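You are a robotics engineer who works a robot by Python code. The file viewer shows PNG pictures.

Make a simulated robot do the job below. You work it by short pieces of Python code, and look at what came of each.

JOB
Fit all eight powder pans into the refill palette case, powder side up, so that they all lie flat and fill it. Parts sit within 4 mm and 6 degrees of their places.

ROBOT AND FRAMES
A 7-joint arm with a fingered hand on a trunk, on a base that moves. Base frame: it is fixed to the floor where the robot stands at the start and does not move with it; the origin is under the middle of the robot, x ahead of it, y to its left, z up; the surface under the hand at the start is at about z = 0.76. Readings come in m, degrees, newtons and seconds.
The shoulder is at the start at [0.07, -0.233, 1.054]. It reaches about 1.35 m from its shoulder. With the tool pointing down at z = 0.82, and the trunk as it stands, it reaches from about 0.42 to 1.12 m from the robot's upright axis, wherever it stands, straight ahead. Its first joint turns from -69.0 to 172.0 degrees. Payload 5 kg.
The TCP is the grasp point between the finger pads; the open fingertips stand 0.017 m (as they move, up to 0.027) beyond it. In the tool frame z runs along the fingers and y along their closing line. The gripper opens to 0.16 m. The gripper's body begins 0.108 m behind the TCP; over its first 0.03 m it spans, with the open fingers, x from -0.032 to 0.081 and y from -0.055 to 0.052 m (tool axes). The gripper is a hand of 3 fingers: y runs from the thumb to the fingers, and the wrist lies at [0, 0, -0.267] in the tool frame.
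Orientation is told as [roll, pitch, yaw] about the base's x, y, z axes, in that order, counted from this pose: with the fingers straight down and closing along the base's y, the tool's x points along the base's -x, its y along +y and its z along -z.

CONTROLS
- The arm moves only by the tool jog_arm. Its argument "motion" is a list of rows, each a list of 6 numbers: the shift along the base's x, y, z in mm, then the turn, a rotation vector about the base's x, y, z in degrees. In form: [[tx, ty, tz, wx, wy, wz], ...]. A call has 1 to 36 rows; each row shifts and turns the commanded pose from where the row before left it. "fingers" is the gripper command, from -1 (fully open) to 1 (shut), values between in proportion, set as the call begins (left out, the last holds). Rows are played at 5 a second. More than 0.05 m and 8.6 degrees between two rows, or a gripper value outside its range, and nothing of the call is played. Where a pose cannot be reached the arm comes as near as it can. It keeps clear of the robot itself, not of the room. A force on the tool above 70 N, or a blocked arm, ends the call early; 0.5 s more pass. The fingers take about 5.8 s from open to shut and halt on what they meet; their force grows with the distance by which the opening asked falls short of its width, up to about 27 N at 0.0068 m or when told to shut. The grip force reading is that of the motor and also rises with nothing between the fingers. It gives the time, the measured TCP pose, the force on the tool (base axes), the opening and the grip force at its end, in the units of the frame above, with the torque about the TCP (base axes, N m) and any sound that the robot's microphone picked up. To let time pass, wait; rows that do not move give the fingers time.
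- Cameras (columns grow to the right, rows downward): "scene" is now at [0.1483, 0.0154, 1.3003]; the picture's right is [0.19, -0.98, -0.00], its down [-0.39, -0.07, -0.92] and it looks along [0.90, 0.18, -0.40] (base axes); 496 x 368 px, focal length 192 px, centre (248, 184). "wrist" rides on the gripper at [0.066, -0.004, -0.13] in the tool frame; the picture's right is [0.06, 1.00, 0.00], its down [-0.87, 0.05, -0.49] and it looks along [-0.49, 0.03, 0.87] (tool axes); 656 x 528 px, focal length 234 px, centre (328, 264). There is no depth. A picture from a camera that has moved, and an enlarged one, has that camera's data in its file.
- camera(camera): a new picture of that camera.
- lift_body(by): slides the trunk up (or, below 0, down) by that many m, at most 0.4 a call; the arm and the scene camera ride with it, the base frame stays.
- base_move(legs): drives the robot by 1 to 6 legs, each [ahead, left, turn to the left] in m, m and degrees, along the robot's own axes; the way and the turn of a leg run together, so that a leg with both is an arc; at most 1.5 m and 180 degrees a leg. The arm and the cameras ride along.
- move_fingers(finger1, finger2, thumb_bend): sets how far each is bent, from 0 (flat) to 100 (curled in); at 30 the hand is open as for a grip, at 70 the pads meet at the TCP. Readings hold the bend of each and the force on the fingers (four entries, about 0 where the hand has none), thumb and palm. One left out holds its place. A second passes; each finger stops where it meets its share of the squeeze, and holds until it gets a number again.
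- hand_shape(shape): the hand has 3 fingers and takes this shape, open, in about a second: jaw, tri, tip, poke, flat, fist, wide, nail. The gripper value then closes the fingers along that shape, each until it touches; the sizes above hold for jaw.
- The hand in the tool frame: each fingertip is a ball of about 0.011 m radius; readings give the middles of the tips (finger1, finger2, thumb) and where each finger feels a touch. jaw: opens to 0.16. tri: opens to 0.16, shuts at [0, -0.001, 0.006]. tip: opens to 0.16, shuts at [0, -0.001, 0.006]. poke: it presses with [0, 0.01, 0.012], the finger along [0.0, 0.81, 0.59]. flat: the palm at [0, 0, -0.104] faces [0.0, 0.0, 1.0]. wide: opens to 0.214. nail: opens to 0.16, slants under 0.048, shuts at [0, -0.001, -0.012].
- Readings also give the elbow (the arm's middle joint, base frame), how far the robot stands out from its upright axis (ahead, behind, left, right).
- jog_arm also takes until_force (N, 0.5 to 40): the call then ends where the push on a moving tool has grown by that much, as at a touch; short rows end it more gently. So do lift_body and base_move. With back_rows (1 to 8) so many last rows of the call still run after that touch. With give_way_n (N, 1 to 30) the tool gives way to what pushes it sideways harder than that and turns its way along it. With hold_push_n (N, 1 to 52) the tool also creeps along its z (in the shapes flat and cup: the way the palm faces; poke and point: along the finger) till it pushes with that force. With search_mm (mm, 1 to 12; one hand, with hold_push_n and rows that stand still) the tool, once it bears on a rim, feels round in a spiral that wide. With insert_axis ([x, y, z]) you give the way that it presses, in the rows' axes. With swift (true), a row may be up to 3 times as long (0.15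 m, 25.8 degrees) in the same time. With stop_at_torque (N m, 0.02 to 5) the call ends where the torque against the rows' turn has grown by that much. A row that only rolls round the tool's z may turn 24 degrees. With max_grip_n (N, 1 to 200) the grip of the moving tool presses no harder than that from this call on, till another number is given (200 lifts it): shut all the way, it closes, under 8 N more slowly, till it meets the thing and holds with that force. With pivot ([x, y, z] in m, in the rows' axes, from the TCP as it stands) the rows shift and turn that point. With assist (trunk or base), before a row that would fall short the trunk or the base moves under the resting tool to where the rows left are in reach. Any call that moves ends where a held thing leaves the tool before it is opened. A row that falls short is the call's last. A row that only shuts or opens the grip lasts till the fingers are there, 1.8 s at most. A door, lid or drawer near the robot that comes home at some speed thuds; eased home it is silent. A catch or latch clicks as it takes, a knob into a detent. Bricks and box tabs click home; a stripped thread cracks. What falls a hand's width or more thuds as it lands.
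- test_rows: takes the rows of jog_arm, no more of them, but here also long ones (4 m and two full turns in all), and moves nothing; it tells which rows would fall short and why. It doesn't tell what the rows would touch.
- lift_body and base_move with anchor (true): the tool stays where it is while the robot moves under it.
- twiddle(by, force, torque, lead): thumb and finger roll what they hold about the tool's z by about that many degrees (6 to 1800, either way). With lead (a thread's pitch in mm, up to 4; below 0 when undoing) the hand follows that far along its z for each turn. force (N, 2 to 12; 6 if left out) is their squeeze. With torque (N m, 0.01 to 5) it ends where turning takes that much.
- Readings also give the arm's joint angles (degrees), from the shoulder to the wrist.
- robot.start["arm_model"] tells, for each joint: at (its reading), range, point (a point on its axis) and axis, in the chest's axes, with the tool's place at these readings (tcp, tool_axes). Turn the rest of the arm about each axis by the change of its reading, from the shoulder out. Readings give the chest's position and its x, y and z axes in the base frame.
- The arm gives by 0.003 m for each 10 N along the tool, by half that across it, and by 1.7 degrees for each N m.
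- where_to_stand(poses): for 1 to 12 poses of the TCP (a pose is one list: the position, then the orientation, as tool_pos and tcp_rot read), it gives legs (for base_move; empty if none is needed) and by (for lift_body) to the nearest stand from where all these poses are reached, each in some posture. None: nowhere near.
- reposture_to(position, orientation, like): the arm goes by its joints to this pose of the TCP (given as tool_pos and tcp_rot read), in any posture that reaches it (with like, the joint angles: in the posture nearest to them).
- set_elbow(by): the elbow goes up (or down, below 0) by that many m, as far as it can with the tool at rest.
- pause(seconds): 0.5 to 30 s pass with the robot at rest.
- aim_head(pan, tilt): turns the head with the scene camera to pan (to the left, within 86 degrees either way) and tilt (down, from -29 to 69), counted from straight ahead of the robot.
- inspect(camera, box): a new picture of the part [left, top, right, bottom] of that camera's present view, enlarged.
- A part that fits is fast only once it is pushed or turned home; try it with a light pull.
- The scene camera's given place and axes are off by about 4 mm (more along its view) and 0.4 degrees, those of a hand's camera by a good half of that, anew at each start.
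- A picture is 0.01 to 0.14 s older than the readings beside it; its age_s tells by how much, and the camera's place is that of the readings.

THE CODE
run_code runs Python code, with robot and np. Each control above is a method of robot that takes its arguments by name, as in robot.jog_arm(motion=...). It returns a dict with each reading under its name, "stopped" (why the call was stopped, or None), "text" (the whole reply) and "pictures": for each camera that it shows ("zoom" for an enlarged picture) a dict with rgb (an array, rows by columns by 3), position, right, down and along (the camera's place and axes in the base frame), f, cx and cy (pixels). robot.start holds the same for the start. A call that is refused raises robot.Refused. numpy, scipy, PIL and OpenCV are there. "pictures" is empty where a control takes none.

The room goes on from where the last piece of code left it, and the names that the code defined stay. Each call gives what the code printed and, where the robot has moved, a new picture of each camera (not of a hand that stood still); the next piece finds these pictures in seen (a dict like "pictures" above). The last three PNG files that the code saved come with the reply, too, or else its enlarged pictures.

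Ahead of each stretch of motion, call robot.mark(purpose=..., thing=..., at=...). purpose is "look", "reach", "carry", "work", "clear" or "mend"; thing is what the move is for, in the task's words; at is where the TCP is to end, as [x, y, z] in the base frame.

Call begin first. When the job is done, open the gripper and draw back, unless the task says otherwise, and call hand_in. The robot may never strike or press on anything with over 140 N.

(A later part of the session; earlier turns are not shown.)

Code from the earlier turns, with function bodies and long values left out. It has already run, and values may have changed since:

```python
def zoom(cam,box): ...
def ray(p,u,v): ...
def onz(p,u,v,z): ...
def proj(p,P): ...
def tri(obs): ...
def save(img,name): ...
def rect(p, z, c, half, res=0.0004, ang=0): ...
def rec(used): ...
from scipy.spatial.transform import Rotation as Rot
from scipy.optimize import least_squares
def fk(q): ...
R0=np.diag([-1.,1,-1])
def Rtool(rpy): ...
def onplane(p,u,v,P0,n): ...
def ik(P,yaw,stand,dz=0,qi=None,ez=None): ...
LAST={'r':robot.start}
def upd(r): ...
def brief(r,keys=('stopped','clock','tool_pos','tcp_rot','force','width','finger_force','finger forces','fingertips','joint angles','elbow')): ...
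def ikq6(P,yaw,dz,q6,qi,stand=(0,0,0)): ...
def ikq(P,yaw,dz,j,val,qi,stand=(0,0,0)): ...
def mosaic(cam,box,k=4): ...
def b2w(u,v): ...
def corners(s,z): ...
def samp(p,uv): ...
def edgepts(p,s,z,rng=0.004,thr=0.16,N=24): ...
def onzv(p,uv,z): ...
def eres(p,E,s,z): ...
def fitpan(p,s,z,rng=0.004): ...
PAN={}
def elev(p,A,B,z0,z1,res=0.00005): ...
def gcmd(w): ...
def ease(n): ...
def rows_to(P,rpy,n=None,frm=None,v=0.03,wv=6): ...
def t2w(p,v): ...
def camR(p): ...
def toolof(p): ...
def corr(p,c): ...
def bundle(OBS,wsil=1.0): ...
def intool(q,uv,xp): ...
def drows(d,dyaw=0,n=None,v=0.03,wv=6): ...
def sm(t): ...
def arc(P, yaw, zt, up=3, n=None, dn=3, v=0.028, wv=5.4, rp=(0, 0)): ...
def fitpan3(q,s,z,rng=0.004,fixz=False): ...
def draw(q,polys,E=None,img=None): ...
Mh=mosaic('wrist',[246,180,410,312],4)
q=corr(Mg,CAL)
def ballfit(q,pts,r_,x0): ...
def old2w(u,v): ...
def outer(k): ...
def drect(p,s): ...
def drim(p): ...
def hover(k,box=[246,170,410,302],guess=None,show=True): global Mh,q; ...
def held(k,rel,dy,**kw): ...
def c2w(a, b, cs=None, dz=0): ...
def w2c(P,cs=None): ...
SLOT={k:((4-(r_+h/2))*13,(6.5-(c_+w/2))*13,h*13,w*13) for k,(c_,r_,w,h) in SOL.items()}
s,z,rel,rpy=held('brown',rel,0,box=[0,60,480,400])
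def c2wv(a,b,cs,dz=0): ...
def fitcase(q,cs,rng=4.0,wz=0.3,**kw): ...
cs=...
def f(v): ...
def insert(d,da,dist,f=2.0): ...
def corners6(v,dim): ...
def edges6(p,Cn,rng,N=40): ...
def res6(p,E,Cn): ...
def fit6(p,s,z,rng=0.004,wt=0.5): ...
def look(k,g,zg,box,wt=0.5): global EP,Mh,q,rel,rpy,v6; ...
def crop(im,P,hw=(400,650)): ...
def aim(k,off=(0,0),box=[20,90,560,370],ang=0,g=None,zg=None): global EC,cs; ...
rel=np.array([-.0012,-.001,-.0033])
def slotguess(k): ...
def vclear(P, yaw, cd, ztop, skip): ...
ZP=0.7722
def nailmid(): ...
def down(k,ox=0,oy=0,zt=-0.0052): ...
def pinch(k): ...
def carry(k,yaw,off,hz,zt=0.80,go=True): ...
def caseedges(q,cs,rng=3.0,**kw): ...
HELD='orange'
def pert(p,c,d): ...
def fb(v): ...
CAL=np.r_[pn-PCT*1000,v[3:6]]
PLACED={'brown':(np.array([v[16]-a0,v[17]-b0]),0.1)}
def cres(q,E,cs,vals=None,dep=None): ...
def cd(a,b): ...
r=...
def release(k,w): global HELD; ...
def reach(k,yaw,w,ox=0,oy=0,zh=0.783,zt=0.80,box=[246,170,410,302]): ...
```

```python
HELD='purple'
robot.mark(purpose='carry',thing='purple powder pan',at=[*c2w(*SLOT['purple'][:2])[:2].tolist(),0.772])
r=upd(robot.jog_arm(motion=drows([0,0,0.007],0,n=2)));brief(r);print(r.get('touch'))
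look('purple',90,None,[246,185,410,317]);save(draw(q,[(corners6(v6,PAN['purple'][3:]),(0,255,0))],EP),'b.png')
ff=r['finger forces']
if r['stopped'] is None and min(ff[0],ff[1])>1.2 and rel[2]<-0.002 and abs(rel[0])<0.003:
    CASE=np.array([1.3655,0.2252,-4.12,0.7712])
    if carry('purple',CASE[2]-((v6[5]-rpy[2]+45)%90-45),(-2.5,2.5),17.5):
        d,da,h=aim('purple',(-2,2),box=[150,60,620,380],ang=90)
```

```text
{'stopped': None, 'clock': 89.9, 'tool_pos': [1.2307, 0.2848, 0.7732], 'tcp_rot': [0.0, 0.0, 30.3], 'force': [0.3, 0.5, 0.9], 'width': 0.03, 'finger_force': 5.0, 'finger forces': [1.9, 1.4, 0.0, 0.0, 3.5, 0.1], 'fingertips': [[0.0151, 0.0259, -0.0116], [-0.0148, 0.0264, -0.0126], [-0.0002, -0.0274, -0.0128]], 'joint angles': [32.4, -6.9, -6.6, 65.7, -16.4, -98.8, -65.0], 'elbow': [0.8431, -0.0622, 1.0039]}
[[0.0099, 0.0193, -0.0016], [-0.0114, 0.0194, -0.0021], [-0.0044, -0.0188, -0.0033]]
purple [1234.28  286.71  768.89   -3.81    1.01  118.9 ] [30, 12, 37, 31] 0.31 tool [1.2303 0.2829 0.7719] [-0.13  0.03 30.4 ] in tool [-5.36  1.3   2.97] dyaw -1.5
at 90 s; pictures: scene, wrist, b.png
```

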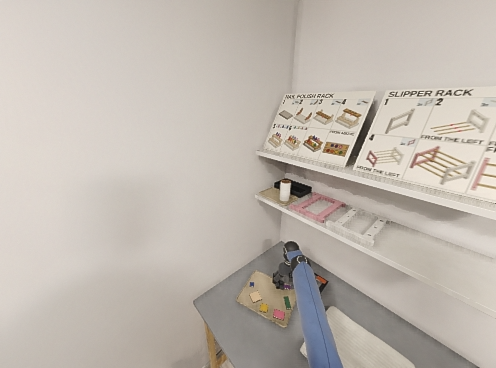

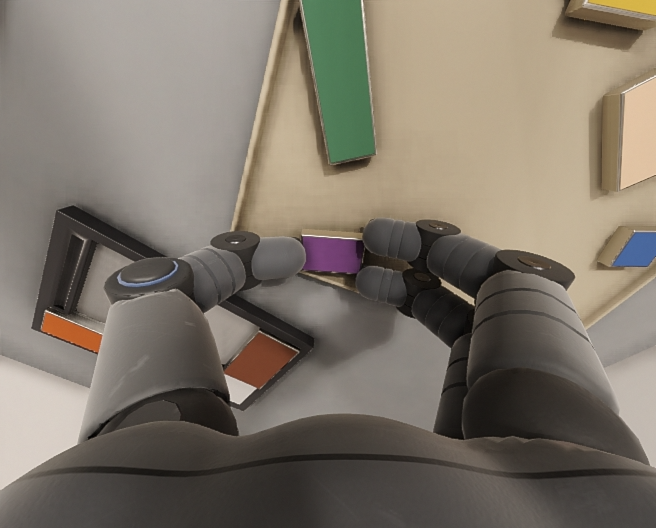

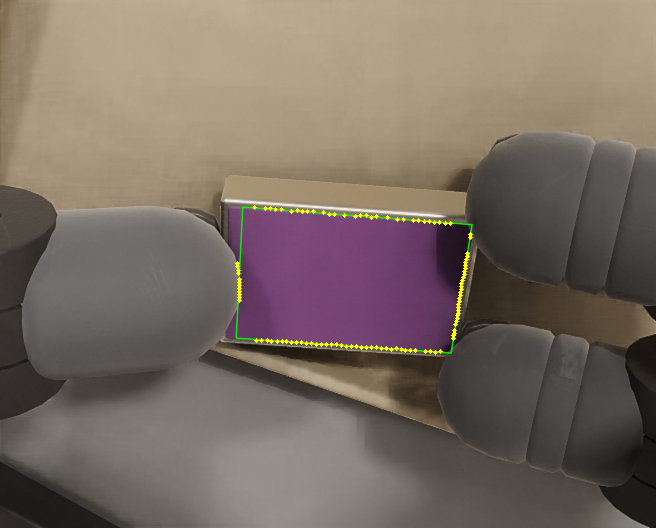

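```python
def free(p,uv):
    if 'tips' not in p: return True
    d=ray(p,*uv)
    for t,rr in zip(p['tips'],(10.2,10.2,11.9)):
        if np.linalg.norm(np.cross(d,p['P']+p['R']@t-p['position']))*1000<rr+1.1: return False
    return True
def edges6(p,Cn,rng,N=44):
    cen=Cn.mean(0);out=[]
    ref=np.median(samp(p,proj(p,cen+(Cn-cen)[None]*np.linspace(0,.6,6)[:,None,None])).reshape(-1,3),0);rn=ref/np.linalg.norm(ref)
    sat=np.linalg.norm(rn-np.array([.6,.577,.553]))
    for i in range(4):
        A,B=Cn[i],Cn[(i+1)%4];n=(A+B)/2-cen;n/=np.linalg.norm(n)
        ts=np.linspace(.03,.97,N);ds=np.arange(-rng,rng,0.00003)
        uv=proj(p,A+(B-A)*ts[:,None,None]+n*ds[None,:,None]);col=samp(p,uv);pts=[];dd=[]
        cn=col/np.maximum(1,np.linalg.norm(col,axis=-1,keepdims=True));ch=np.linalg.norm(cn-rn,axis=-1);W_=14
        for j in range(N):
            c=col[j];jump=np.linalg.norm(c[W_:]-c[:-W_],axis=1)/np.maximum(20,np.linalg.norm(c[:-W_],axis=1))
            okk=(jump>0.16)&(ch[j,:-W_]<max(0.035,0.45*sat))
            if ch[j,:10].mean()>max(0.035,0.45*sat) or not okk.any(): continue
            k=np.argmax(okk)+W_
            if free(p,uv[j,k]): pts.append(uv[j,k]);dd.append((ts[j],ds[k]))
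        best=np.zeros(len(pts),bool);dd=np.array(dd)
        for a in range(len(dd)):
            for b in range(a+3,len(dd),2):
                m=(dd[b,1]-dd[a,1])/(dd[b,0]-dd[a,0])
                if abs(m)>0.12*np.linalg.norm(B-A): continue
                ok=abs(dd[:,1]-dd[a,1]-m*(dd[:,0]-dd[a,0]))<0.00011
                if ok.sum()>best.sum(): best=ok
        out.append(np.array(pts)[best] if best.sum()>=4 else np.zeros((0,2)))
    return out
rel=np.array([-.002,0,-.0035])
look('purple',88.5,None,[246,185,410,317]);save(draw(q,[(corners6(v6,PAN['purple'][3:]),(0,255,0))],EP),'b.png')
if rel[2]<-0.002 and abs(rel[0])<0.003:
    CASE=np.array([1.3655,0.2252,-4.12,0.7712])
    if carry('purple',CASE[2]-((v6[5]-rpy[2]+45)%90-45),(-2.5,2.5),17.5):
        d,da,h=aim('purple',(-2,2),box=[150,60,620,380],ang=88.5)
```

```text
purple [1232.34  284.18  774.7     1.28   -0.55  119.76] [36, 9, 39, 27] 0.33 tool [1.2303 0.2829 0.7719] [-0.13  0.03 30.4 ] in tool [-2.4   0.08 -2.84] dyaw -0.63
to [1.37   0.1751 0.7852]
every row is in reach
fingertips at the last pose, as now bent (base frame): [[1.358, 0.203, 0.798], [1.388, 0.202, 0.799], [1.37, 0.15, 0.8]]
{'stopped': None, 'clock': 92.8, 'tool_pos': [1.3719, 0.1757, 0.7861], 'tcp_rot': [0.0, 0.3, -3.1], 'force': [-0.7, 0.3, -1.2], 'width': 0.03, 'finger_force': 4.8, 'finger forces': [1.9, 1.5, 0.0, 0.1, 3.4, 0.0], 'fingertips': [[0.0151, 0.0259, -0.0116], [-0.0148, 0.0264, -0.0126], [-0.0002, -0.0274, -0.0128]], 'joint angles': [39.0, -0.5, 0.2, 57.2, -5.4, -96.1, -51.5], 'elbow': [0.9225, -0.0919, 1.0403]}
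[[0.0096, 0.0193, -0.0021], [-0.0114, 0.0191, -0.0022], [-0.0048, -0.0193, -0.0029]] [0.4234, -0.1197, 1.4541]
purple [1378.1   178.14  776.27   -9.89    4.83   83.51] [34, 11, 36, 31] 0.31 tool [1.3692 0.1758 0.7858] [-0.03  0.17 -3.02] in tool [-8.77  2.85  9.52] dyaw -3.47
case [ 1.3636  0.2265 -4.1495  0.7712] {'oF': (32, -0.14), 'oN': (57, -0.13), 'oL': (44, 0.04), 'oR': (56, -0.09), 'iN': (75, 0.17), 'sL': (39, 0.09)}
pan-target (far,left) mm [6.96 2.83] turn needed 2.34 pan top over wall 5.04
[[6.8, -28.4, 1.4], [5.3, -65.3, 4.5], [29.1, -65.9, 8.7], [30.6, -29.0, 5.5]]
at 93 s; pictures: scene, wrist, b.png, a.png
```

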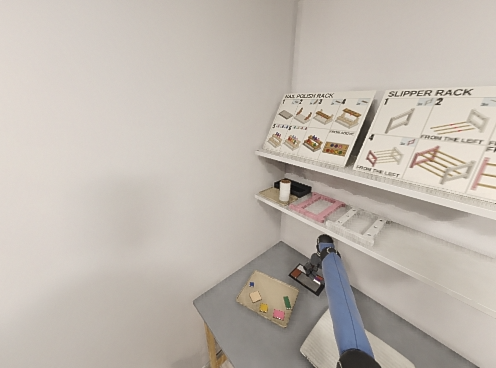

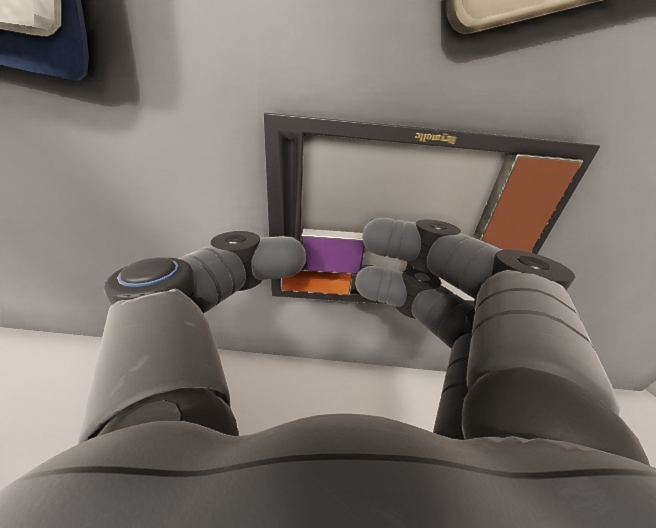

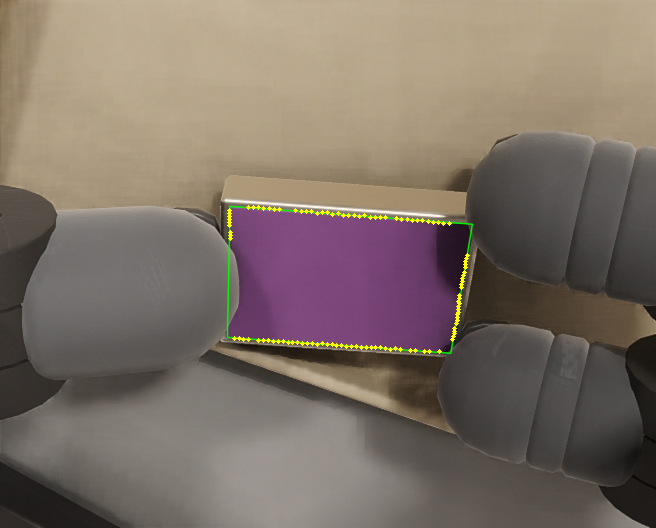

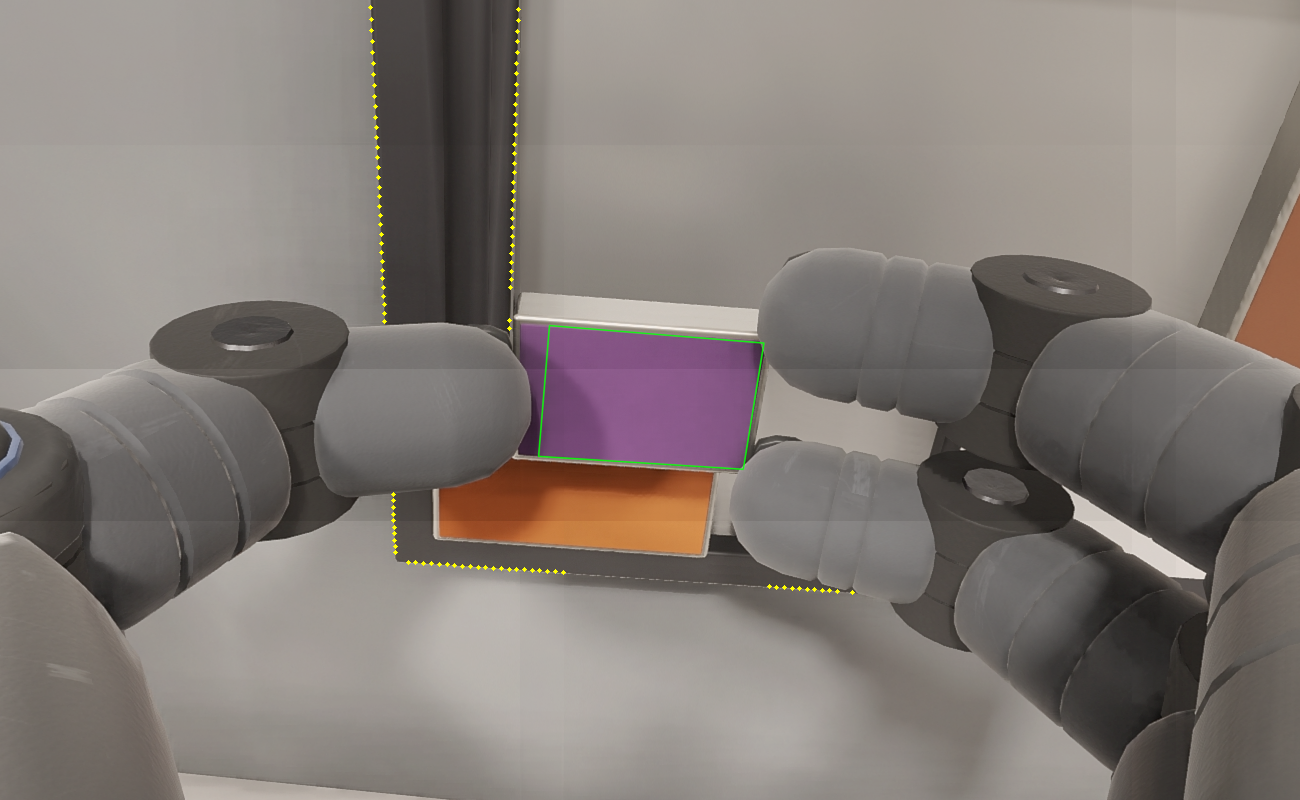

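```python
def edges6(p,Cn,rng,N=44):
    cen=Cn.mean(0);out=[]
    ref=np.median(samp(p,proj(p,cen+(Cn-cen)[None]*np.linspace(0,.6,6)[:,None,None])).reshape(-1,3),0);rn=ref/np.linalg.norm(ref)
    gv=np.array([.6,.577,.553])-rn;sat=np.linalg.norm(gv)
    for i in range(4):
        A,B=Cn[i],Cn[(i+1)%4];n=(A+B)/2-cen;n/=np.linalg.norm(n)
        ts=np.linspace(.03,.97,N);ds=np.arange(-rng,rng+0.0005,0.00003)
        uv=proj(p,A+(B-A)*ts[:,None,None]+n*ds[None,:,None]);col=samp(p,uv);pts=[];dd=[]
        cn=col/np.maximum(1,np.linalg.norm(col,axis=-1,keepdims=True));gr=(cn-rn)@gv/sat**2;W_=14
        for j in range(N):
            c=col[j];jump=(np.linalg.norm(c[W_:]-c[:-W_],axis=1)/np.maximum(20,np.linalg.norm(c[:-W_],axis=1)))[:-W_]
            okk=(jump>0.16)&(gr[j,:-2*W_]<0.45)&(gr[j,2*W_:]-gr[j,:-2*W_]>(0.3 if sat>0.11 else -9))
            if gr[j,:10].mean()>0.45 or not okk.any(): continue
            k=np.argmax(okk)+W_
            if free(p,uv[j,k]): pts.append(uv[j,k]);dd.append((ts[j],ds[k]))
        best=np.zeros(len(pts),bool);dd=np.array(dd)
        for a in range(len(dd)):
            for b in range(a+3,len(dd),2):
                m=(dd[b,1]-dd[a,1])/(dd[b,0]-dd[a,0])
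                if abs(m)>0.12*np.linalg.norm(B-A): continue
                ok=abs(dd[:,1]-dd[a,1]-m*(dd[:,0]-dd[a,0]))<0.00011
                if ok.sum()>best.sum(): best=ok
        out.append(np.array(pts)[best] if best.sum()>=4 else np.zeros((0,2)))
    return out
def fit6(p,s,z,rng=0.004,wt=0.5,wz=0.1):
    v=np.r_[s[0]*1000,s[1]*1000,z*1000,0,0,s[2]];v0=v.copy()
    for it in range(3):
        E=edges6(p,corners6(v,s[3:]),rng if it==0 else 0.0012)
        o=least_squares(lambda v:np.r_[res6(p,E,corners6(v,s[3:])),(v-v0)*[.02,.02,wz,wt,wt,.02]],v,loss='soft_l1',f_scale=1.0 if it else 3);v=o.x
    return v,E,float(np.median(abs(o.fun)))
def look(k,g,zg,box,wt=0.5):
    global q,Mh,v6,rel,rpy,EP
    Mh=mosaic('wrist',box,4);q=corr(Mh,CAL);rpy=Rot.from_matrix(q['R']@R0).as_euler('xyz',degrees=True);kw={}
    if isinstance(g,(int,float)):
        P=q['P']+q['R']@rel;s=PAN[k].copy();s[:3]=[P[0],P[1],rpy[2]+g];g=s;zg=P[2];kw=dict(rng=0.0025,wz=1.0)
    v6,EP,e=fit6(q,g,zg,wt=wt,**kw);rel=q['R'].T@(v6[:3]/1000-q['P'])
    print(k,v6.round(2),[len(a) for a in EP],round(e,2),'tool',q['P'],rpy.round(2),'in tool',(rel*1000).round(2),'dyaw',round((v6[5]-rpy[2]+45)%90-45,2))
def others(ks=None,update=True):
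    for k in (ks or PLACED):
        ab,a=PLACED[k];s=PAN[k].copy();s[:2]=c2w(*ab,cs)[:2];s[2]=a+cs[2]
        v_,E_,e=fit6(q,s,cs[3]+0.0037,rng=0.002,wt=20,wz=20);ab2=w2c(v_[:2]/1000,cs);n=[len(a) for a in E_]
        print('  ',k,'off slot',(ab2-SLOT[k][:2]).round(2),round((v_[5]-cs[2]+45)%90-45,2),n,round(e,2))
        if update and n[0]+n[2]>15 and n[1]+n[3]>15 and e<0.8: PLACED[k]=(ab2,v_[5]-cs[2])
rel=np.array([-.0024,0,-.003])
d,da,h=aim('purple',(-2,2),box=[150,60,620,380],ang=89);others()
```

```text
purple [1371.42  175.65  789.28    2.65   -0.2    86.3 ] [36, 8, 35, 31] 0.22 tool [1.3692 0.1758 0.7858] [-0.03  0.17 -3.02] in tool [-2.19  0.   -3.47] dyaw -0.67
case [ 1.3636  0.2265 -4.1499  0.7712] {'oF': (32, -0.14), 'oN': (56, -0.13), 'oL': (44, 0.04), 'oR': (56, -0.09), 'iN': (75, 0.17), 'sL': (36, 0.1)}
pan-target (far,left) mm [ 0.47 -0.13] turn needed -0.45 pan top over wall 18.05
[[-0.7, -31.7, 18.7], [-0.4, -68.8, 18.5], [23.7, -68.6, 17.4], [23.4, -31.5, 17.6]]
   brown off slot [-0.23  0.18] -0.13 [40, 44, 37, 0] 0.16
   orange off slot [-0.18 -0.33] 0.07 [0, 16, 44, 35] 0.17
at 93 s; pictures: a.png
```

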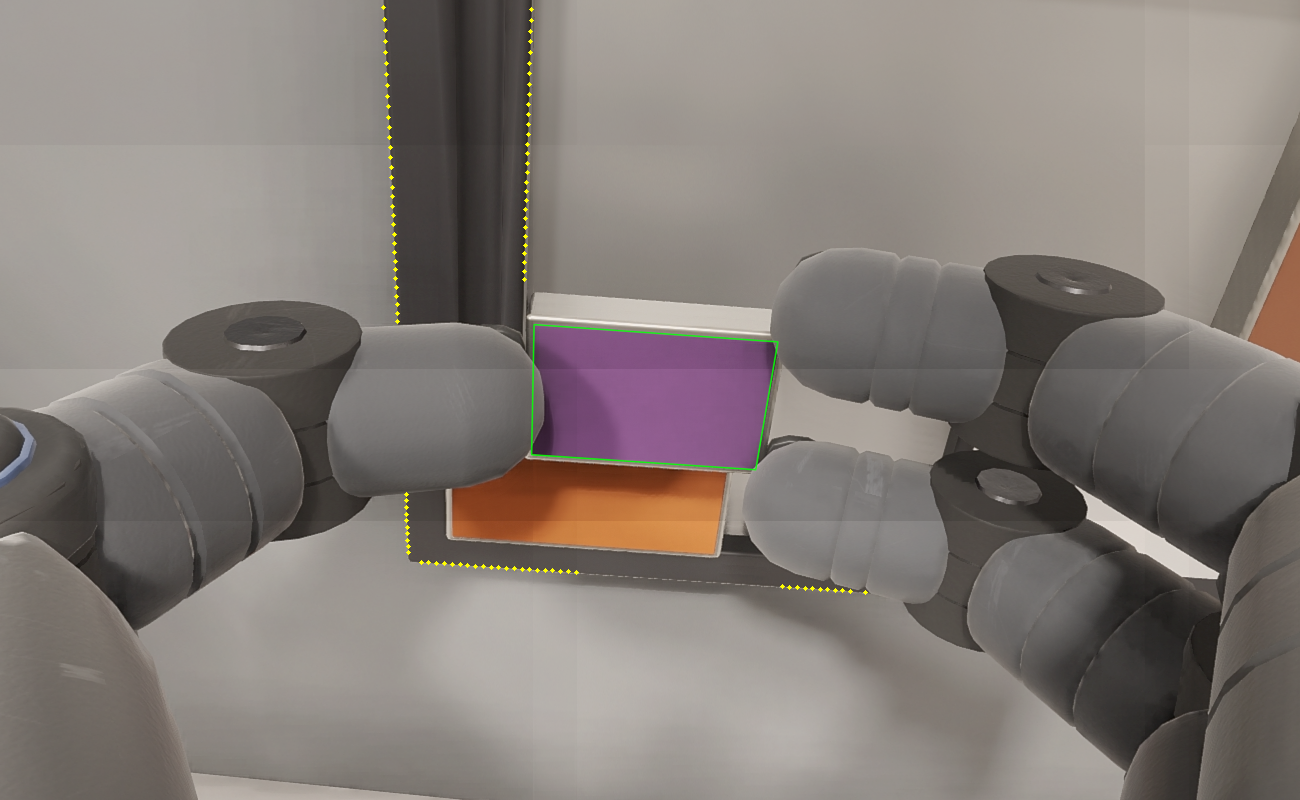

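```python
def setin(d,da,h,shift,hend=4.4,f=2.5):
    d=np.array(d)*1000;h=h*1000;dn=h-7.0
    rows=[[d[0]*.6,d[1]*.6,-dn*.15,0,0,da*.6],[d[0]*.4,d[1]*.4,-dn*.2,0,0,da*.4]]+[[0,0,-dn*.65/4,0,0,0]]*4
    n=max(2,int(np.ceil(np.hypot(*shift)/1.1)))
    rows+=[cd(shift[0]/n,shift[1]/n)+[-(7-hend)/n,0,0,0]]*n
    r=upd(robot.jog_arm(motion=np.array(rows).tolist(),until_force=f));brief(r);print(r.get('touch'));return r
r=setin(d,da,h,(2.5,-2.4))
d,da,h=aim('purple',(0,0),box=[150,60,620,380],ang=89);others()
```

```text
{'stopped': None, 'clock': 95.2, 'tool_pos': [1.3725, 0.1735, 0.7733], 'tcp_rot': [0.0, 0.2, -3.5], 'force': [0.1, -0.6, 0.8], 'width': 0.0302, 'finger_force': 4.5, 'finger forces': [1.8, 2.7, 0.0, 0.0, 4.3, 0.0], 'fingertips': [[0.0149, 0.0251, -0.0128], [-0.0149, 0.0252, -0.0124], [-0.0002, -0.0274, -0.0128]], 'joint angles': [39.0, -0.3, 0.2, 55.7, -5.3, -94.5, -51.3], 'elbow': [0.921, -0.0923, 1.0418]}
[[0.0102, 0.0181, -0.0022], [-0.0108, 0.0191, -0.0029], [-0.0059, -0.0191, -0.002]]
purple [1372.49  173.32  775.8     1.83   -0.35   85.88] [32, 8, 34, 29] 0.17 tool [1.3705 0.1736 0.7717] [-0.07  0.25 -3.41] in tool [-1.96 -0.21 -4.09] dyaw -0.71
case [ 1.3638  0.2261 -4.0509  0.7711] {'oF': (24, -0.15), 'oN': (55, -0.14), 'oL': (36, 0.03), 'oR': (58, -0.08), 'iN': (75, 0.16), 'sL': (33, 0.12)}
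pan-target (far,left) mm [-0.59 -0.06] turn needed 0.07 pan top over wall 4.71
[[0.4, -33.5, 5.2], [0.3, -70.6, 5.0], [24.4, -70.6, 4.2], [24.5, -33.5, 4.4]]
   brown off slot [-0.26  0.19] -0.18 [40, 44, 37, 0] 0.16
   orange off slot [-0.16 -0.29] 0.08 [32, 33, 44, 24] 0.15
at 95 s; pictures: scene, wrist, a.png
```

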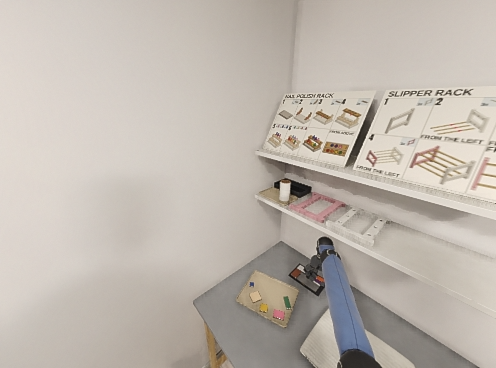

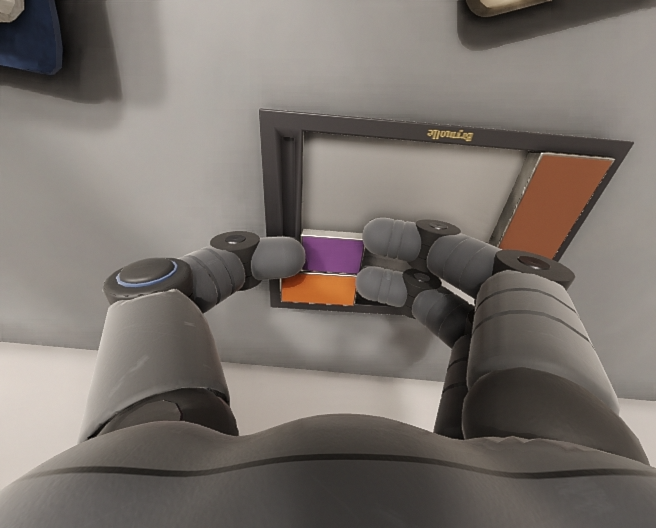

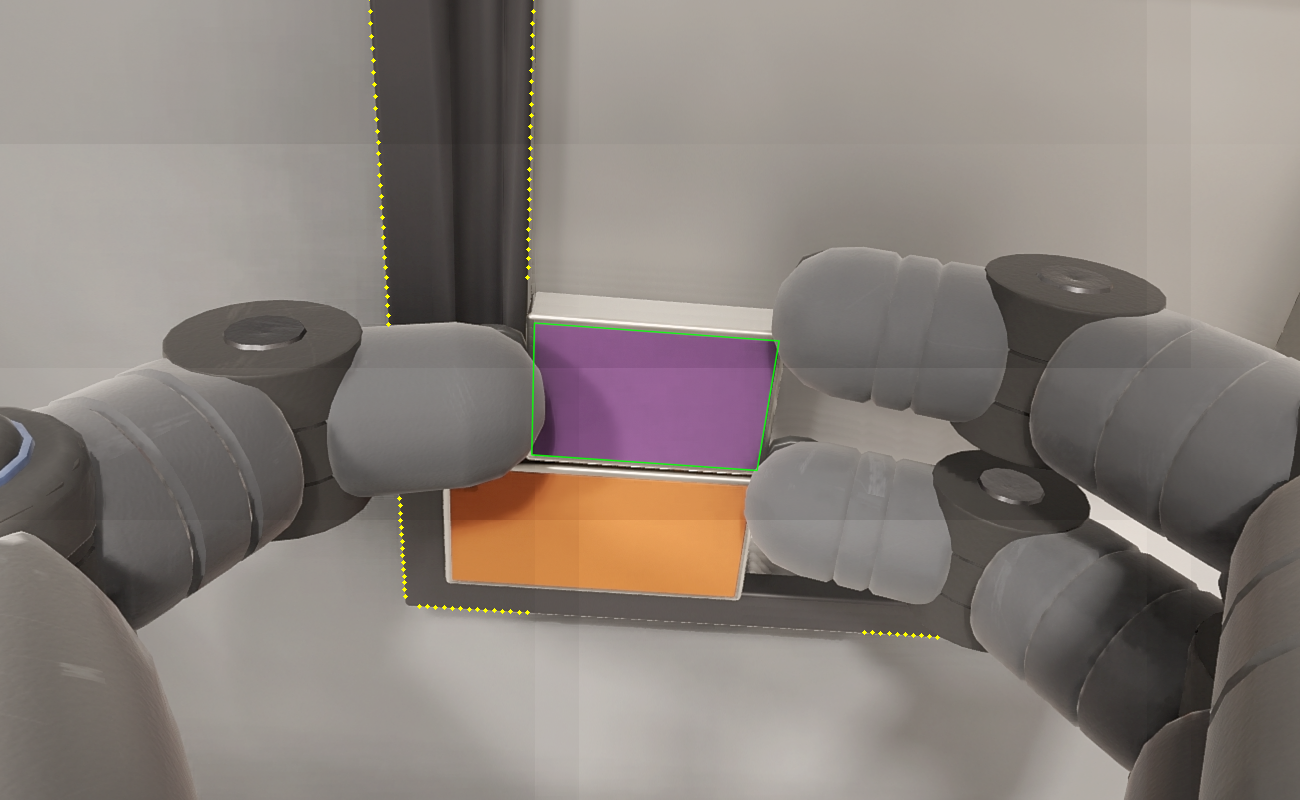

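```python
r=upd(robot.jog_arm(motion=[cd(0.9,-0.15)+[-.3,0,0,0]]*2,until_force=2.5));brief(r)
d,da,h=aim('purple',(0,0),box=[150,60,620,380],ang=89);others()
save(255*(crop(q['rgb'],v6[:3]/1000)/255.)**0.8,'b.png')
s=outer('pink');yaw=s[2]-90
for oy in (0,0.003,0.006,0.009):
    print(oy,vclear(s[:2]+Rtool([0,0,yaw])[:2,1]*oy,yaw,(34.5,-36.3),-5.2,('orange','brown','purple','pink')))
if h<0.0052 and release('purple',0.038): reach('pink',yaw,0.049,ox=0.001)
```

```text
{'stopped': None, 'clock': 95.8, 'tool_pos': [1.3733, 0.1743, 0.773], 'tcp_rot': [0.0, 0.2, -3.5], 'force': [-0.8, 0.5, -1.0], 'width': 0.0302, 'finger_force': 5.2, 'finger forces': [1.9, 2.7, 0.1, 0.0, 4.3, 0.0], 'fingertips': [[0.0149, 0.0251, -0.0128], [-0.0149, 0.0252, -0.0124], [-0.0002, -0.0274, -0.0128]], 'joint angles': [39.2, -0.3, 0.2, 55.4, -5.3, -94.4, -51.3], 'elbow': [0.926, -0.0946, 1.04]}
purple [1373.85  172.47  776.08    1.91   -0.43   85.87] [31, 8, 34, 29] 0.19 tool [1.3719 0.1728 0.7719] [-0.06  0.29 -3.39] in tool [-1.91 -0.23 -4.22] dyaw -0.74
case [ 1.3634  0.2251 -4.045   0.771 ] {'oF': (22, -0.19), 'oN': (56, -0.13), 'oL': (37, 0.03), 'oR': (58, -0.08), 'iN': (77, 0.14), 'sL': (34, 0.1)}
pan-target (far,left) mm [1.15 0.21] turn needed 0.08 pan top over wall 5.05
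[[2.1, -33.2, 5.6], [2.1, -70.3, 5.3], [26.2, -70.4, 4.5], [26.2, -33.3, 4.8]]
   brown off slot [-0.24  0.2 ] -0.17 [41, 44, 37, 0] 0.16
   orange off slot [ 0.21 -0.31] -0.14 [31, 30, 44, 23] 0.15
0 ['99.0', '2.3yellow', '-2.4rim']
0.003 ['99.0', '1.4yellow', '-1.6rim']
0.006 ['99.0', '0.6yellow', '-0.7rim']
0.009 ['3.3yellow', '-0.3yellow', '0.2rim']
{'stopped': None, 'clock': 96.9, 'tool_pos': [1.3731, 0.1744, 0.7729], 'tcp_rot': [0.0, 0.2, -3.5], 'force': [-0.1, 0.3, 0.9], 'width': 0.0364, 'finger_force': 0.1, 'finger forces': [0.1, 0.0, 0.0, 0.0, 0.0, 0.0], 'fingertips': [[0.0159, 0.0308, -0.0111], [-0.015, 0.0292, -0.012], [0.0006, -0.0312, -0.0126]], 'joint angles': [39.1, -0.3, 0.2, 55.4, -5.3, -94.4, -51.3], 'elbow': [0.9232, -0.0949, 1.0406]}
{'stopped': None, 'clock': 100.2, 'tool_pos': [1.084, 0.2417, 0.7845], 'tcp_rot': [-0.2, 0.1, 23.7], 'force': [-0.4, -0.3, -0.2], 'width': 0.0492, 'finger_force': 0.1, 'finger forces': [0.1, 0.0, 0.1, 0.0, 0.1, 0.0], 'fingertips': [[0.0144, 0.0355, -0.0112], [-0.015, 0.0352, -0.0103], [-0.0004, -0.0368, -0.0122]], 'joint angles': [17.3, -7.0, -13.2, 89.0, -9.6, -107.6, -60.0], 'elbow': [0.7287, -0.1186, 0.9322]}
pink [1080.65  239.82  770.95   -0.13    0.04  113.98] [44, 43, 44, 41] 0.16 tool [1.0812 0.2396 0.7818] [-0.13  0.12 23.83] in tool [ 0.43  0.48 10.82] dyaw 0.14
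at 100 s; pictures: scene, wrist, b.png, a.png
```

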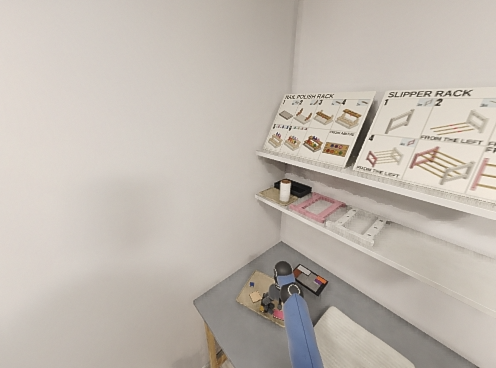

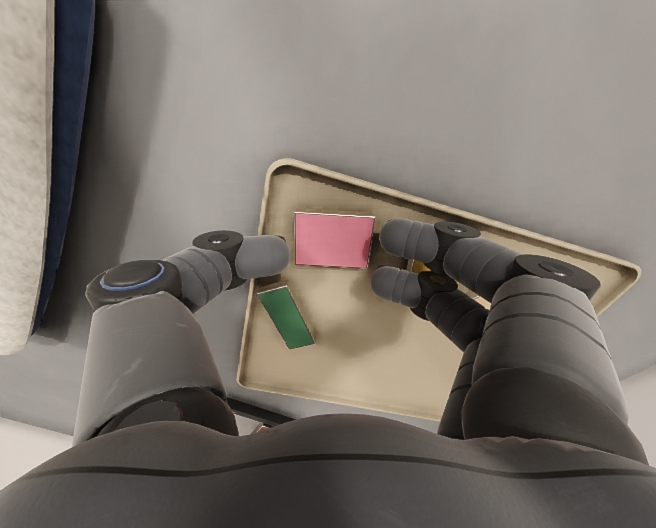

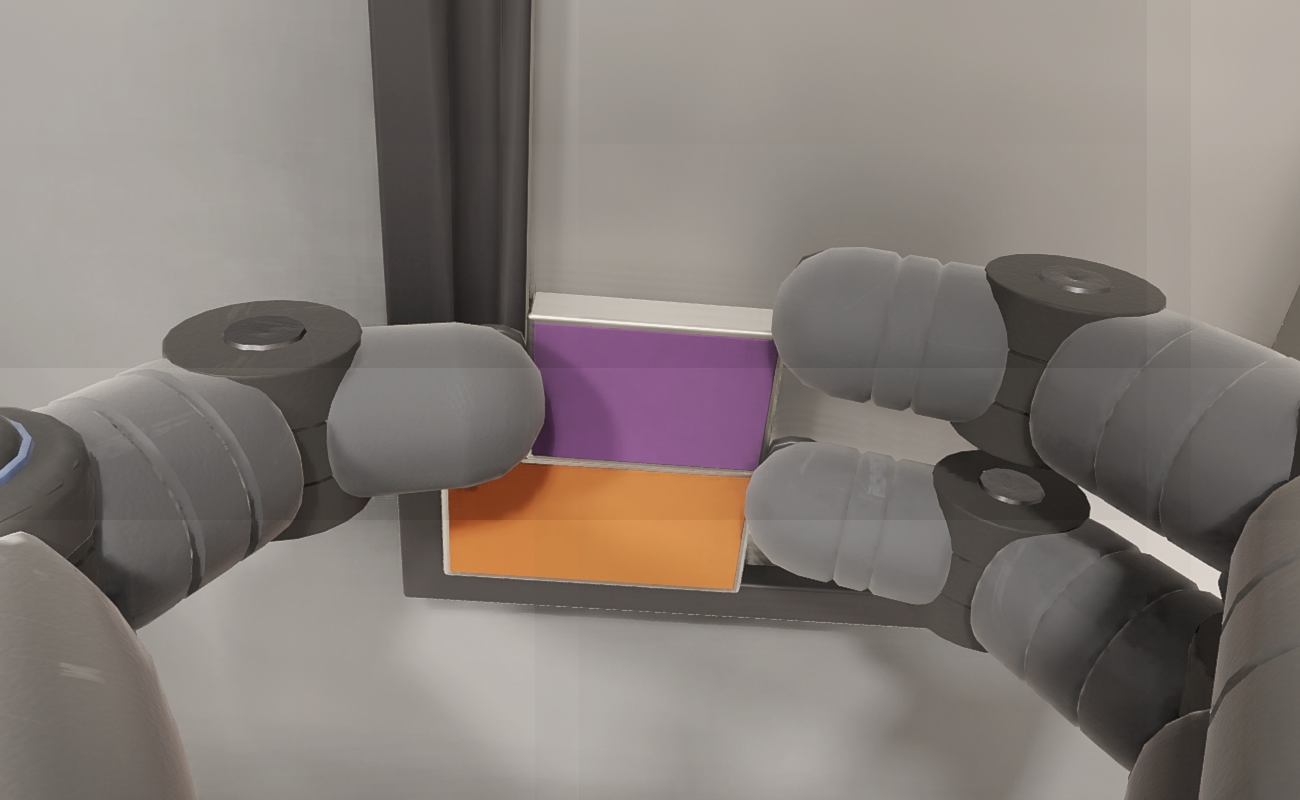

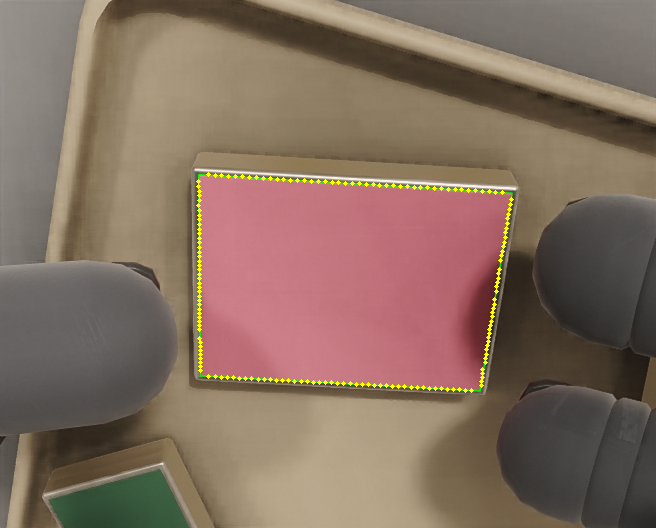

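```python
def down2(k,ox,oy,z1,S,z2,w):
    zz=0.7*v6[2]/1000+0.3*(ZP-0.0005);Pp=onz(q,*proj(q,v6[:3]/1000),zz)
    d=Pp-(q['P']+q['R']@np.array([-ox,nailmid()-oy,z1]));da=(v6[5]-rpy[2]+45)%90-45;print('down',d,da)
    r=upd(robot.jog_arm(motion=[[d[0]*1000*a,d[1]*1000*a,d[2]*1000*b,0,0,da*a] for a,b in zip([.5,.4,.1,0,0],[.15,.28,.27,.2,.1])]));brief(r);print(r.get('touch'))
    look(k,PAN[k],ZP,[246,185,410,317],wt=5);save(draw(q,[(corners6(v6,PAN[k][3:]),(0,255,0))],EP),'b.png')
    if max(r['finger forces'])>1.0 or sum(len(a) for a in EP)<60 or abs(rel[2]-z1)>0.0012: return False
    e=q['R']@np.array([S[0],S[1],rel[2]-z2])
    r=upd(robot.jog_arm(motion=[[*(e*1000/4),0,0,0]]*4,fingers=gcmd(w)));brief(r);print(r.get('touch'))
    g=PAN[k].copy();g[:2]=(q['P']+e+q['R']@[rel[0]-S[0],0,0])[:2];PAN[k]=g
    look(k,g,ZP,[246,185,410,317],wt=5);save(draw(q,[(corners6(v6,PAN[k][3:]),(0,255,0))],EP),'a.png')
    return max(r['finger forces'])<1.5 and rel[2]<-0.0036 and abs(rel[1])<0.003
if down2('pink',0,0.0015,-0.003,(0,0.006),-0.0047,0.0455): pinch('pink')
```

```text
down [-0.0013  0.0016 -0.0136] 0.1442388392098337
{'stopped': None, 'clock': 101.5, 'tool_pos': [1.0818, 0.2426, 0.7705], 'tcp_rot': [-0.2, 0.1, 23.7], 'force': [-0.7, 0.1, -0.7], 'width': 0.0492, 'finger_force': 0.0, 'finger forces': [0.0, 0.0, 0.1, 0.1, 0.0, 0.0], 'fingertips': [[0.0144, 0.0355, -0.0112], [-0.015, 0.0352, -0.0103], [-0.0004, -0.0368, -0.0122]], 'joint angles': [17.1, -6.8, -13.5, 87.8, -9.6, -106.2, -59.7], 'elbow': [0.7286, -0.1228, 0.9334]}
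None
pink [1081.61  241.04  771.25   -0.26    0.07  113.93] [44, 27, 44, 44] 0.15 tool [1.0811 0.2426 0.7687] [-0.19  0.16 23.78] in tool [ 0.18 -1.6  -2.54] dyaw 0.15
{'stopped': None, 'clock': 102.6, 'tool_pos': [1.08, 0.2499, 0.7688], 'tcp_rot': [-0.2, 0.1, 23.7], 'force': [-0.1, -0.1, 0.7], 'width': 0.0476, 'finger_force': 0.1, 'finger forces': [0.0, 0.0, 0.0, 0.1, 0.3, 0.0], 'fingertips': [[0.0148, 0.0327, -0.0116], [-0.0156, 0.0337, -0.0123], [-0.0002, -0.0345, -0.0122]], 'joint angles': [17.3, -7.0, -14.0, 87.2, -9.5, -105.9, -59.3], 'elbow': [0.731, -0.1214, 0.9301]}
None
pink [1080.04  246.79  772.13   -0.23    0.11  113.78] [42, 20, 44, 24] 0.15 tool [1.0804 0.2479 0.7683] [-0.19  0.15 23.81] in tool [ 0.81 -0.87 -3.8 ] dyaw -0.03
{'stopped': None, 'clock': 103.4, 'tool_pos': [1.0811, 0.2501, 0.7698], 'tcp_rot': [-0.1, 0.1, 23.7], 'force': [0.5, -0.6, 2.3], 'width': 0.0418, 'finger_force': 5.0, 'finger forces': [2.5, 2.5, 0.0, 0.0, 5.1, 0.1], 'fingertips': [[0.0153, 0.0318, -0.0116], [-0.0143, 0.0321, -0.0118], [0.0005, -0.0331, -0.0119]], 'joint angles': [17.3, -7.0, -13.9, 87.3, -9.5, -105.9, -59.4], 'elbow': [0.7248, -0.1199, 0.9358]}
[[0.0143, 0.0266, -0.0017], [-0.0144, 0.0261, -0.002], [-0.0003, -0.0256, -0.0013]] [-0.29, -0.34, 1.49]
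pink [1079.74  247.32  771.46   -0.18    0.1   113.79] [40, 19, 42, 16] 0.14 tool [1.0807 0.2474 0.7682] [-0.15  0.11 23.84] in tool [ 0.89  0.34 -3.29] dyaw -0.05
at 103 s; pictures: scene, wrist, b.png, a.png
```

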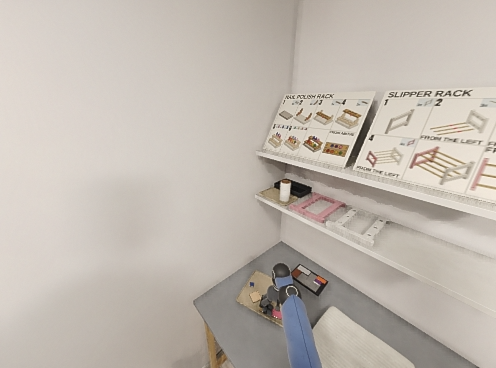

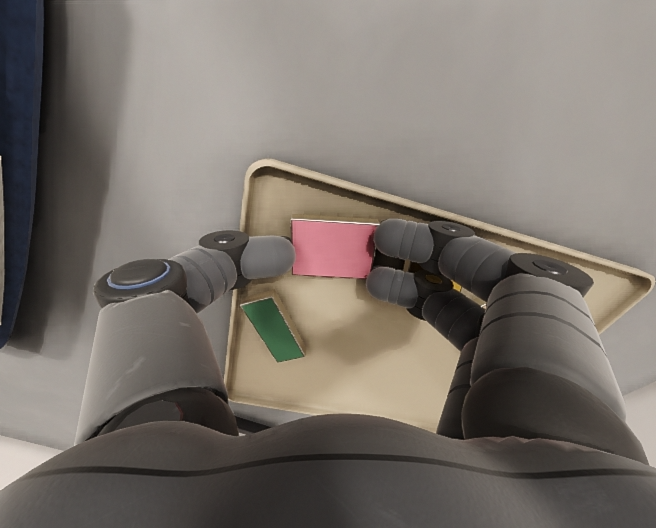

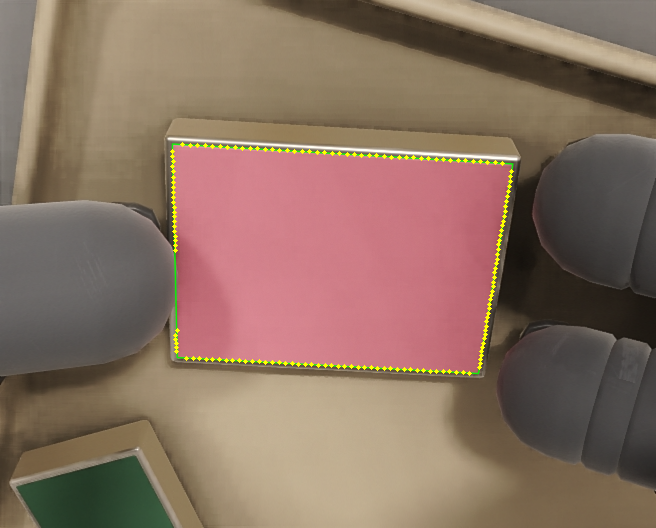

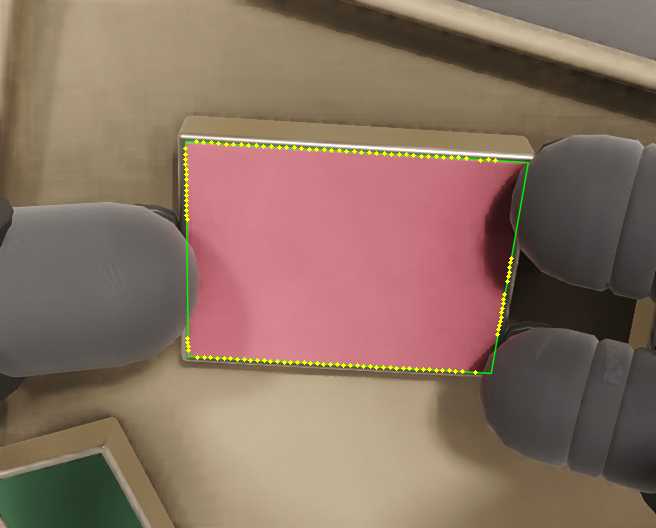

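```python
def liftcheck(k,ang):
    global HELD
    HELD=k
    robot.mark(purpose='carry',thing=k+' powder pan',at=[*c2w(*SLOT[k][:2])[:2].tolist(),0.772])
    r=upd(robot.jog_arm(motion=drows([0,0,0.007],0,n=2)));brief(r);print(r.get('touch'))
    look(k,ang,None,[246,185,410,317]);save(draw(q,[(corners6(v6,PAN[k][3:]),(0,255,0))],EP),'b.png')
    ff=r['finger forces']
    return r['stopped'] is None and min(ff[0],ff[1])>1.0 and rel[2]<-0.002 and max(abs(v6[3:5]))<4
def dya(): return (v6[5]-rpy[2]+45)%90-45
CASE0=np.array([1.3637,0.2258,-4.1,0.7711]);CASE90=np.array([1.3683,0.2251,-4.1,0.7712])
if liftcheck('pink',90):
    CASE=CASE90
    if carry('pink',CASE[2]+90-dya(),(-42,2.5),17.5):
        d,da,h=aim('pink',(-41,2),box=[100,60,560,400],ang=90);others()
```

```text
{'stopped': None, 'clock': 104.1, 'tool_pos': [1.0803, 0.2487, 0.7756], 'tcp_rot': [-0.1, 0.1, 23.7], 'force': [-0.1, -1.3, -1.5], 'width': 0.0417, 'finger_force': 4.8, 'finger forces': [2.1, 2.7, 0.0, 0.0, 4.6, 0.0], 'fingertips': [[0.0153, 0.0318, -0.0116], [-0.0143, 0.0321, -0.0118], [0.0005, -0.0331, -0.0119]], 'joint angles': [17.4, -7.1, -13.9, 87.8, -9.5, -106.6, -59.4], 'elbow': [0.7262, -0.119, 0.9344]}
[[0.0148, 0.026, -0.0018], [-0.014, 0.0256, -0.0009], [0.0, -0.0252, -0.001]]
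pink [1079.36  247.95  777.26   -0.44    0.42  113.84] [40, 20, 42, 18] 0.14 tool [1.0803 0.2479 0.7741] [-0.22  0.12 23.86] in tool [ 0.86  0.4  -3.11] dyaw -0.01
to [1.352  0.2166 0.7852]
every row is in reach
fingertips at the last pose, as now bent (base frame): [[1.32, 0.204, 0.798], [1.322, 0.234, 0.798], [1.386, 0.215, 0.798]]
{'stopped': None, 'clock': 107.9, 'tool_pos': [1.3533, 0.2167, 0.7848], 'tcp_rot': [-0.2, 0.0, 86.0], 'force': [0.9, 0.7, -0.1], 'width': 0.0417, 'finger_force': 4.6, 'finger forces': [2.2, 2.8, 0.0, 0.0, 4.5, 0.1], 'fingertips': [[0.0153, 0.0318, -0.0116], [-0.0143, 0.0321, -0.0118], [0.0005, -0.0331, -0.0119]], 'joint angles': [42.0, -1.1, 2.2, 51.6, -37.8, -94.0, -109.3], 'elbow': [0.9359, -0.0772, 1.0648]}
[[0.0148, 0.0257, -0.0018], [-0.0141, 0.0256, -0.0018], [0.0, -0.0246, -0.0012]] [0.4234, -0.1187, 1.4542]
pink [1354.18  216.21  787.37   -1.15    0.37  176.08] [40, 20, 43, 19] 0.17 tool [1.3547 0.2169 0.7845] [-0.14 -0.12 86.09] in tool [ 0.76  0.48 -2.86] dyaw -0.01
case [ 1.3684  0.2258 -4.1915  0.7718] {'oF': (13, -0.13), 'oN': (57, -0.02), 'oL': (78, -0.01), 'oR': (54, -0.12), 'iF': (12, -0.19), 'iN': (22, 0.31), 'sL': (33, 0.56), 'bN': (15, 0.24), 'mF': (33, -0.06), 'mN': (40, 0.01), 'mL': (21, 0.14)}
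pan-target (far,left) mm [1.51 0.41] turn needed -0.27 pan top over wall 15.6
[[-38.5, -29.3, 15.1], [11.6, -29.0, 15.4], [11.5, 8.1, 16.1], [-38.6, 7.8, 15.8]]
   brown off slot [-0.44  0.55] -0.04 [33, 44, 42, 44] 0.28
   orange off slot [ 0.18 -0.34] -0.04 [40, 44, 44, 44] 0.21
   purple off slot [0.72 0.22] 0.01 [44, 44, 44, 44] 0.19
at 108 s; pictures: scene, wrist, b.png, a.png
```

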